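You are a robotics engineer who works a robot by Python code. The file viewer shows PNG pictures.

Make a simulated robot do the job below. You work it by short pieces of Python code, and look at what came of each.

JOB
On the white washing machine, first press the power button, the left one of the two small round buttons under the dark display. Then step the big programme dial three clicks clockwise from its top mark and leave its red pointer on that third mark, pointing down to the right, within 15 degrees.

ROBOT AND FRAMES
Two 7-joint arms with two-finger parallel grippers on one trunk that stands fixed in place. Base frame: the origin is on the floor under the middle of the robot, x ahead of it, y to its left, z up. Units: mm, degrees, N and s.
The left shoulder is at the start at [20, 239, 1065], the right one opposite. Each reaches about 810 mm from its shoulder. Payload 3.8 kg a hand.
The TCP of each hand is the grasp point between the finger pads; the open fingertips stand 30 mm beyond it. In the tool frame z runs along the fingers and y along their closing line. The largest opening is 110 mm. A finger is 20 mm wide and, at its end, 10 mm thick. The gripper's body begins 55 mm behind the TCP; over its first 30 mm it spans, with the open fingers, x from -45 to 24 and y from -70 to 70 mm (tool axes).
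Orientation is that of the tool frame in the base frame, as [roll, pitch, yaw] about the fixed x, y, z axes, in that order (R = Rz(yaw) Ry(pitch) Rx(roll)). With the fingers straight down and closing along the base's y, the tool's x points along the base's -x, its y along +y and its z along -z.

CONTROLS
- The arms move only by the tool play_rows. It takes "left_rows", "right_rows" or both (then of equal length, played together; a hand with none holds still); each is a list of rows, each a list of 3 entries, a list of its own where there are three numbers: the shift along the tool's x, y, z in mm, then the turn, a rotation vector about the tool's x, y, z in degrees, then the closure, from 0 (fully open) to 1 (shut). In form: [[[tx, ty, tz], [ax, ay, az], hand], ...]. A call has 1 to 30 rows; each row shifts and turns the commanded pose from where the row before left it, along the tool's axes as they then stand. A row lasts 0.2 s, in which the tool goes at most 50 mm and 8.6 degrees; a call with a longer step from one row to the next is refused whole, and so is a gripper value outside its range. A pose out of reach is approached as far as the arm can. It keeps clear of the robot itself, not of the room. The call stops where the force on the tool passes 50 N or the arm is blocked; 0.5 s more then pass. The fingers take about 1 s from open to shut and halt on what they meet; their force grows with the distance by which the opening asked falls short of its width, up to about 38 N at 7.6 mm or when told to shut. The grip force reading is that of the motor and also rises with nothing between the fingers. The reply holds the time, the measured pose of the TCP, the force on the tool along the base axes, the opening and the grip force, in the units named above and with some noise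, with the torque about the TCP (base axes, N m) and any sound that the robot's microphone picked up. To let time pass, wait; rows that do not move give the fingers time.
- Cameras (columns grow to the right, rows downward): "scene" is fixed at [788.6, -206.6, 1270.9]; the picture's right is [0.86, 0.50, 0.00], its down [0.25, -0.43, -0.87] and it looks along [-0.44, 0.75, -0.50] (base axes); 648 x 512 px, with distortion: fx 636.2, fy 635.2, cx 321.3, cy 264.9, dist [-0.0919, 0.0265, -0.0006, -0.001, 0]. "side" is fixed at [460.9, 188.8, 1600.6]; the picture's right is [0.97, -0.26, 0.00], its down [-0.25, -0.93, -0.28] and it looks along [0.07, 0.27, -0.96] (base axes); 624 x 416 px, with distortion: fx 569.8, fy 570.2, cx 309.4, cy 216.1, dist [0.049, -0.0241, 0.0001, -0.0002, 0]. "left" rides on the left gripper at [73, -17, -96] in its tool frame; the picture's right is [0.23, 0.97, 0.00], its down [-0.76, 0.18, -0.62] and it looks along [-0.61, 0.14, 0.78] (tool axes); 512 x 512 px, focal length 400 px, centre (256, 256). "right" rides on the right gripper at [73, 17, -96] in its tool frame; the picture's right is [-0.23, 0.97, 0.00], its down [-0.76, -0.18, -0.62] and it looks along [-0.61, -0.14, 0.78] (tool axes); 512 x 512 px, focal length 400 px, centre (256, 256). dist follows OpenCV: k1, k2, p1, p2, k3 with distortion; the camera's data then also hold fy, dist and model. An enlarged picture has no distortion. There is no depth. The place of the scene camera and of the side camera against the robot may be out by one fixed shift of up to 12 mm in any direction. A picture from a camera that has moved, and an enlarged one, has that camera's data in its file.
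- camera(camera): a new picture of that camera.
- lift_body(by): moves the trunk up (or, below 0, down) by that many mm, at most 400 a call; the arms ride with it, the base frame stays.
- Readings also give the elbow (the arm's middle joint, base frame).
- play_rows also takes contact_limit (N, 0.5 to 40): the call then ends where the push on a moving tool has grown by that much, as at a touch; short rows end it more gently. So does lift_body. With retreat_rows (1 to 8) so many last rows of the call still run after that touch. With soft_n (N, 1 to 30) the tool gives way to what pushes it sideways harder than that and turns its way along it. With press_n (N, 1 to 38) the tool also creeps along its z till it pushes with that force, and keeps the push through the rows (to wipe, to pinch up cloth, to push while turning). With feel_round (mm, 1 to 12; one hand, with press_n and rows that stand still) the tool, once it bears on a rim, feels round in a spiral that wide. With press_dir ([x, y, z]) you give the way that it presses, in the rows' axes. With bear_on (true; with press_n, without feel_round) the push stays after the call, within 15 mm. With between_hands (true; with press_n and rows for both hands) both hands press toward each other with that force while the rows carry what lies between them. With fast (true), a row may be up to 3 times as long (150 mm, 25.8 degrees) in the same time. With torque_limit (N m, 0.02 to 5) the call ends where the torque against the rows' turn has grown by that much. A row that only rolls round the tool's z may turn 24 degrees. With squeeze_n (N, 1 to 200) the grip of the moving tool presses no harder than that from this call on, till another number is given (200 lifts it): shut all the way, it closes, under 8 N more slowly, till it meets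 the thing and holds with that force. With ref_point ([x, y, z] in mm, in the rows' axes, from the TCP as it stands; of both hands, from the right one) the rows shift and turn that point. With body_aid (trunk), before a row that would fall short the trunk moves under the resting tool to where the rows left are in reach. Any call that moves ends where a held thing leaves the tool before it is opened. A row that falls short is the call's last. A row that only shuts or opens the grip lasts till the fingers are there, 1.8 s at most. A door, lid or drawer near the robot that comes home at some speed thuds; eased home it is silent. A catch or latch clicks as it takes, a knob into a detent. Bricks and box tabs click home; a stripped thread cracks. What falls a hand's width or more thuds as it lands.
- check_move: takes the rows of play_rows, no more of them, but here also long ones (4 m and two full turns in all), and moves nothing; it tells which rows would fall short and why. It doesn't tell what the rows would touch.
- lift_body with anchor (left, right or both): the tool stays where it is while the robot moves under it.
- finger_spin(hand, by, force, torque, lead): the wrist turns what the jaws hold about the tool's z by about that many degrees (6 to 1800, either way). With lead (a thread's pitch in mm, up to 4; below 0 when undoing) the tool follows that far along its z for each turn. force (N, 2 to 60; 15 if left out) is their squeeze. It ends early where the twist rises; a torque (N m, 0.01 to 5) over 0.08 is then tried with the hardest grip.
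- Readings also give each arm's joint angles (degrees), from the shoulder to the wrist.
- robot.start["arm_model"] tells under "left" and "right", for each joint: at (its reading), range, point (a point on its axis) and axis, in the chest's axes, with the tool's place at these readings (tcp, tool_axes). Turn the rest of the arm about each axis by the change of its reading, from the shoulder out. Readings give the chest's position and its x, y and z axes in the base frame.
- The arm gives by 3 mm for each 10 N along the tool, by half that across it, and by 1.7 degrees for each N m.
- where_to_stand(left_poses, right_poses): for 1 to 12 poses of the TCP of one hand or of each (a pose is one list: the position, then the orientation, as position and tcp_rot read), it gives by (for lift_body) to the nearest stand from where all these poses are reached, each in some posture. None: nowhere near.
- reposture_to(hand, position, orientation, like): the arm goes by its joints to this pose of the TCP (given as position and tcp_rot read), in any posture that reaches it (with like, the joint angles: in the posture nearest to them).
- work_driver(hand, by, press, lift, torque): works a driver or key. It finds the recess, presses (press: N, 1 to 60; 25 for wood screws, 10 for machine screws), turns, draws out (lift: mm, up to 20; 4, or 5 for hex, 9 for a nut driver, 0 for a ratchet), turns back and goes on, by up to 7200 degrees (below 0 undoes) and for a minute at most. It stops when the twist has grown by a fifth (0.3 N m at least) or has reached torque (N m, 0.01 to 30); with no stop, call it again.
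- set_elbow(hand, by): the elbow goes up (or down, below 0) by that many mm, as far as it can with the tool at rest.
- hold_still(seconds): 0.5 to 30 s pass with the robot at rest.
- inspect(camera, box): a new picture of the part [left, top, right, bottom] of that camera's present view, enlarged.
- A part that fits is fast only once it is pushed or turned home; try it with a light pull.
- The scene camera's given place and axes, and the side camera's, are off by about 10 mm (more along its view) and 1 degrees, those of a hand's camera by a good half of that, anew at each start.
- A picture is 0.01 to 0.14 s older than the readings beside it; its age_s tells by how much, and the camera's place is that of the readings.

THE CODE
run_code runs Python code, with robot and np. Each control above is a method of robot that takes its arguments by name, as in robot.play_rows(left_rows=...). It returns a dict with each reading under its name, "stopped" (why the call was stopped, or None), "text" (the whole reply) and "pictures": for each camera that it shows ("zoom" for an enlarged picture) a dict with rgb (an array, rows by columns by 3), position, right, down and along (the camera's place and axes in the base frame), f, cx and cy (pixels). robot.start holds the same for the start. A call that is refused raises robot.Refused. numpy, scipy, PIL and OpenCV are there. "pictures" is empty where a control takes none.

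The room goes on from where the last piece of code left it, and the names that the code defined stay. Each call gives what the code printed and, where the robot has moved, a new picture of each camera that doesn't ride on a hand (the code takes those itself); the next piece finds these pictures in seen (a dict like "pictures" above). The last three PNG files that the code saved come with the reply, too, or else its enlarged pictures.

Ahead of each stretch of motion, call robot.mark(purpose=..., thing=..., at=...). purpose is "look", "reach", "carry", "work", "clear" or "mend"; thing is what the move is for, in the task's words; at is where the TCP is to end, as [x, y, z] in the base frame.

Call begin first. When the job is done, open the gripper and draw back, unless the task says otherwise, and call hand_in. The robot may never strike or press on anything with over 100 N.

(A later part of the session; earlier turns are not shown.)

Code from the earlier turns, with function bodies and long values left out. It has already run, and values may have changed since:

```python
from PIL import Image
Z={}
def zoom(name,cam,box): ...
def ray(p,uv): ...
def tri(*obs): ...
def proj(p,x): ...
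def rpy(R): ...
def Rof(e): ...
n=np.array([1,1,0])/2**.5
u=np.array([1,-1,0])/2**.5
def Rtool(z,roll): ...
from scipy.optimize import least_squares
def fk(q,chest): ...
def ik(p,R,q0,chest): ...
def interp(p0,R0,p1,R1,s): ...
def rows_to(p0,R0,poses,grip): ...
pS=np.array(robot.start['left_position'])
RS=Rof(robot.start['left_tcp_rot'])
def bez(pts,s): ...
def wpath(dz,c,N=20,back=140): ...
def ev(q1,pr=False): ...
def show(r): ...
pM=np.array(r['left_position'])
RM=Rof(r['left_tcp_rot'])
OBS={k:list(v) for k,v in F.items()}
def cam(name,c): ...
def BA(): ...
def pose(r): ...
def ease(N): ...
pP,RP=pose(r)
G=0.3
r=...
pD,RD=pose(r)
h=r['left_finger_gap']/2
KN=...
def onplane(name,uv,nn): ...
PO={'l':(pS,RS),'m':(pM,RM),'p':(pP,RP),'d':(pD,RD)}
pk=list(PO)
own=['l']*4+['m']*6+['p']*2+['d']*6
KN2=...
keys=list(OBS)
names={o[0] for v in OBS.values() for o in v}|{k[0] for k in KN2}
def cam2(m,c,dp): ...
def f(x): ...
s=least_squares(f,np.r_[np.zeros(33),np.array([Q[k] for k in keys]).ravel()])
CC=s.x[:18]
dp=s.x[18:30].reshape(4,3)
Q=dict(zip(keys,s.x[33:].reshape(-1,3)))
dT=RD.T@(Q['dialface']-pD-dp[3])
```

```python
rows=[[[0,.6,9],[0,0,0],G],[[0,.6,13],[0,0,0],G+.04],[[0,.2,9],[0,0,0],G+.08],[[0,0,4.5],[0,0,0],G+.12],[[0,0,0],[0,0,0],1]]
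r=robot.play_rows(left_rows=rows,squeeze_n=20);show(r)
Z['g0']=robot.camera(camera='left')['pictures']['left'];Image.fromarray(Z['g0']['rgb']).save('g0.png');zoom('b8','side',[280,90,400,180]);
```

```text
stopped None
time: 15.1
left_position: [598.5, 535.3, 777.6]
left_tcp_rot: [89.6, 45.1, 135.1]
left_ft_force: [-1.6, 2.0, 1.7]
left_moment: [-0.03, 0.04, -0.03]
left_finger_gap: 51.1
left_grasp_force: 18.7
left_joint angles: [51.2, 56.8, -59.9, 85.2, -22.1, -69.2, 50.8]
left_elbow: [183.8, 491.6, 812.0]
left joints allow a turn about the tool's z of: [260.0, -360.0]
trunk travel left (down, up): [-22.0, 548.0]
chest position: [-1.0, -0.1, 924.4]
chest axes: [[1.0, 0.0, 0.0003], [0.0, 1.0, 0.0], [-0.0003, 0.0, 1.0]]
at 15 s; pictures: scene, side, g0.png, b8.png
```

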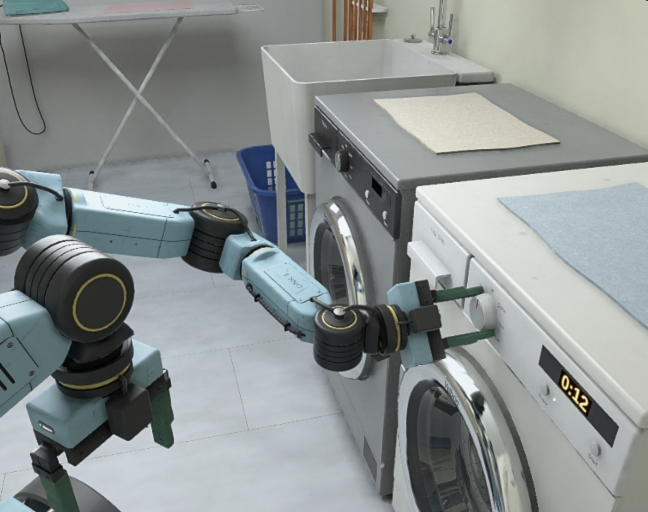

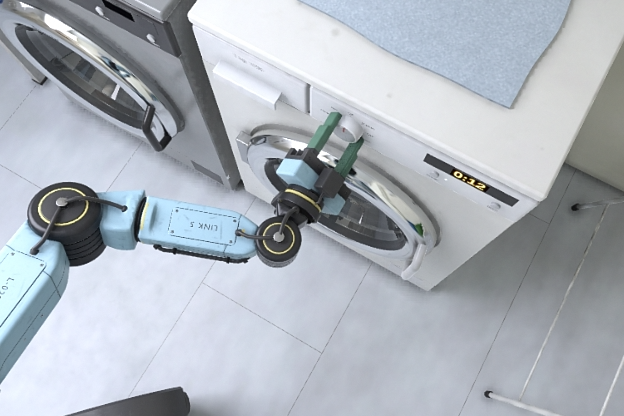

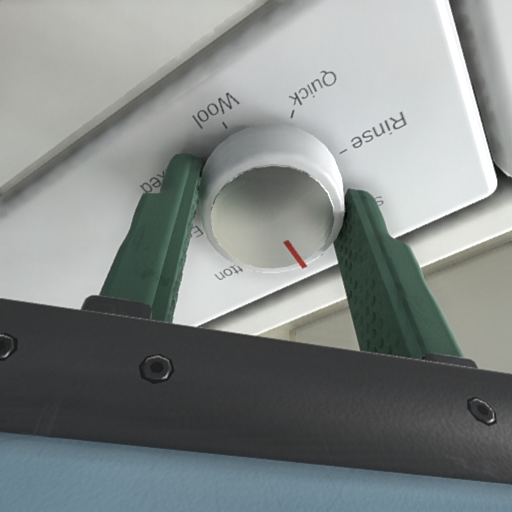

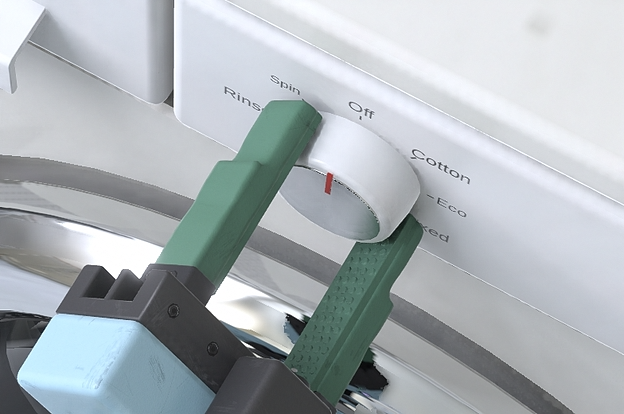

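```python
robot.mark(purpose='work',thing='programme dial',at=[float(v) for v in r['left_position']])
steps=[6,10]+[12]*8+[11,8,4];print(sum(steps))
r=robot.play_rows(left_rows=[[[0,0,0],[0,0,a],1] for a in steps],torque_limit=0.8);show(r)
Z['g1']=robot.camera(camera='left')['pictures']['left'];Image.fromarray(Z['g1']['rgb']).save('g1.png');zoom('b9','side',[280,90,400,180]);
```

```text
135
stopped None
time: 18.1
left_position: [598.3, 535.5, 777.7]
left_tcp_rot: [-14.0, -89.4, -121.2]
left_ft_force: [-1.0, 1.0, 5.3]
left_moment: [0.09, -0.13, -0.3]
left_finger_gap: 51.1
left_grasp_force: 18.0
left_joint angles: [72.0, 59.9, -91.2, 85.3, -14.2, -72.5, -71.7]
left_elbow: [198.5, 502.4, 868.8]
left joints allow a turn about the tool's z of: [120.0, -360.0]
trunk travel left (down, up): [-22.0, 548.0]
chest position: [-1.1, -0.2, 924.3]
chest axes: [[1.0, 0.0, 0.0004], [0.0, 1.0, 0.0002], [-0.0004, -0.0002, 1.0]]
heard: click, click, click
at 18 s; pictures: scene, side, g1.png, b9.png
```

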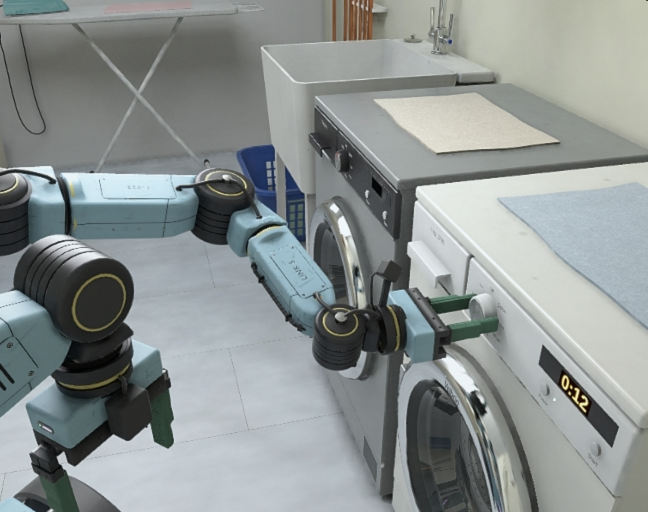

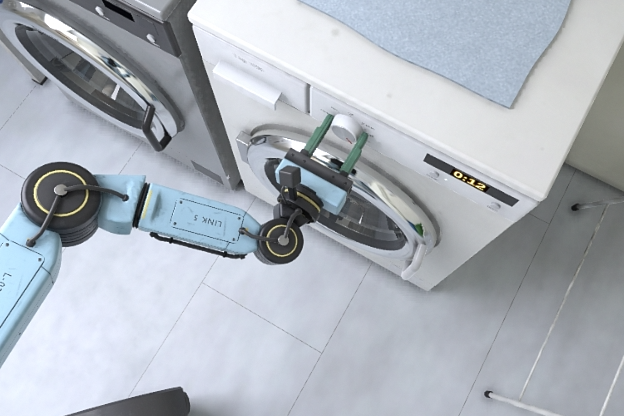

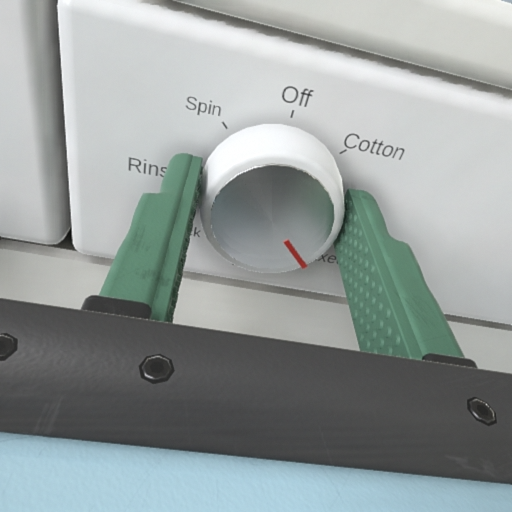

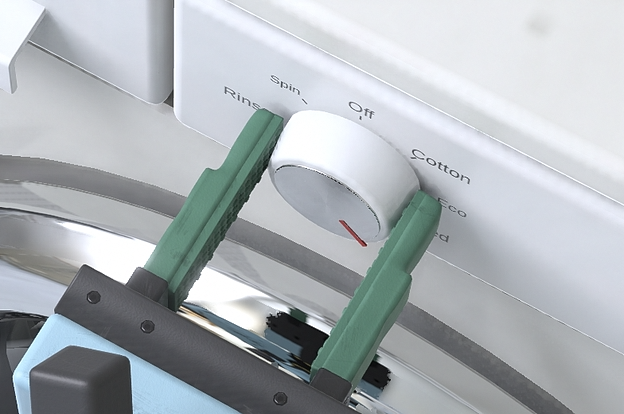

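```python
p0,R0=pose(r)
rows=[[[0,0,0],[0,0,0],.3]]+[[[0,0,-d],[0,0,0],g] for d,g in zip([10,22,30,30,20,8],[.2,.1,0,0,0,0])]
t=robot.check_move(left_rows=rows)['text'];print(t)
if 'would fall short' not in t:
    robot.mark(purpose='clear',thing='programme dial',at=[float(v) for v in p0-120*n])
    r=robot.play_rows(left_rows=rows);show(r)
    zoom('a10','scene',[450,275,530,345]);zoom('b10','side',[300,80,540,240])
    for m in ['a10','b10']:
        im=Z[m]['rgb'].astype(int);ys,xs=np.nonzero((im[...,0]>im[...,1]+70)&(abs(im[...,1]-im[...,2])<20))
        X=np.array([onplane(m,(x,y),815.8) for x,y in zip(xs,ys)])-Q['dialface'];v=X[np.linalg.norm(X,axis=1)<30].mean(0)
        print(m,'pointer clockwise from top',np.degrees(np.arctan2(v@u,v[2])))
```

```text
every row is in reach
stopped None
time: 20.6
left_position: [514.0, 450.6, 774.8]
left_tcp_rot: [-53.5, -89.8, -81.6]
left_ft_force: [0.6, -0.1, 0.1]
left_moment: [-0.03, 0.01, -0.01]
left_finger_gap: 110.0
left_grasp_force: 0.0
left_joint angles: [68.0, 64.3, -91.0, 111.7, -15.9, -94.6, -74.5]
left_elbow: [176.3, 516.3, 860.5]
left joints allow a turn about the tool's z of: [120.0, -340.0]
trunk travel left (down, up): [-22.0, 548.0]
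chest position: [-0.8, -0.1, 924.3]
chest axes: [[1.0, 0.0, 0.0], [0.0, 1.0, 0.0], [0.0, 0.0, 1.0]]
a10 pointer clockwise from top 135.98627284444953
Traceback (most recent call last):
  File "code27", line 11, in <module>
    X=np.array([onplane(m,(x,y),815.8) for x,y in zip(xs,ys)])-Q['dialface'];v=X[np.linalg.norm(X,axis=1)<30].mean(0)
      ~~~~~~~~~~~~~~~~~~~~~~~~~~~~~~~~~~~~~~~~~~~~~~~~~~~~~~~~^~~~~~~~~~~~~~
ValueError: operands could not be broadcast together with shapes (0,) (3,)
at 21 s; pictures: scene, side, a10.png, b10.png
```

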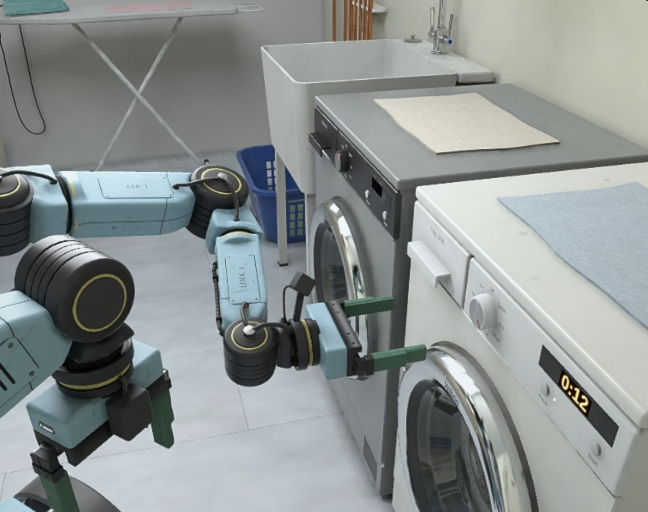

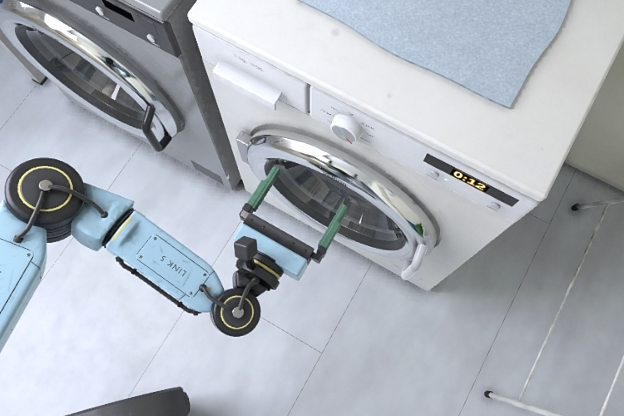

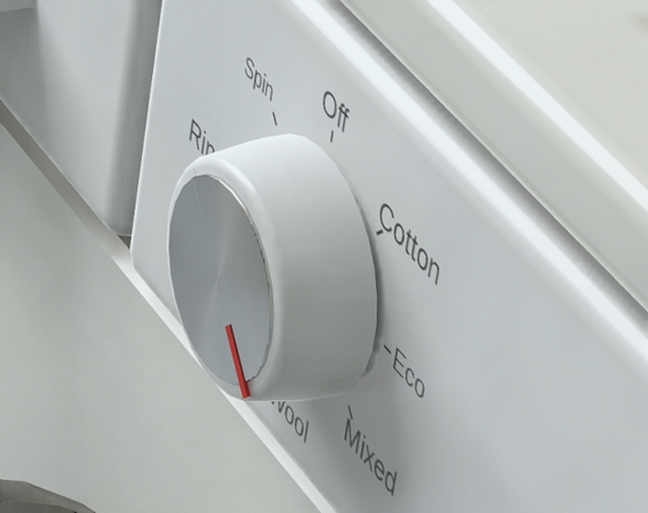

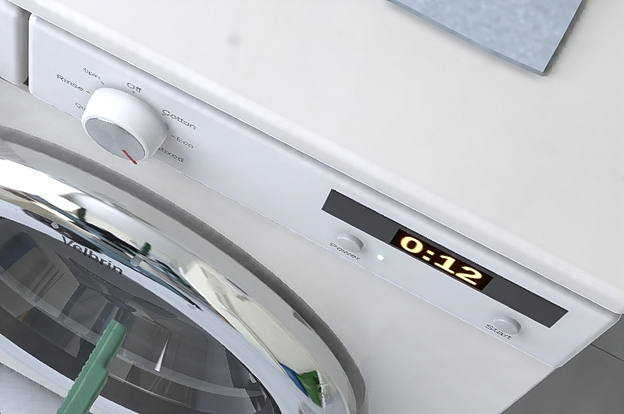

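Request:
hand_in()

```text
Handed in.
```

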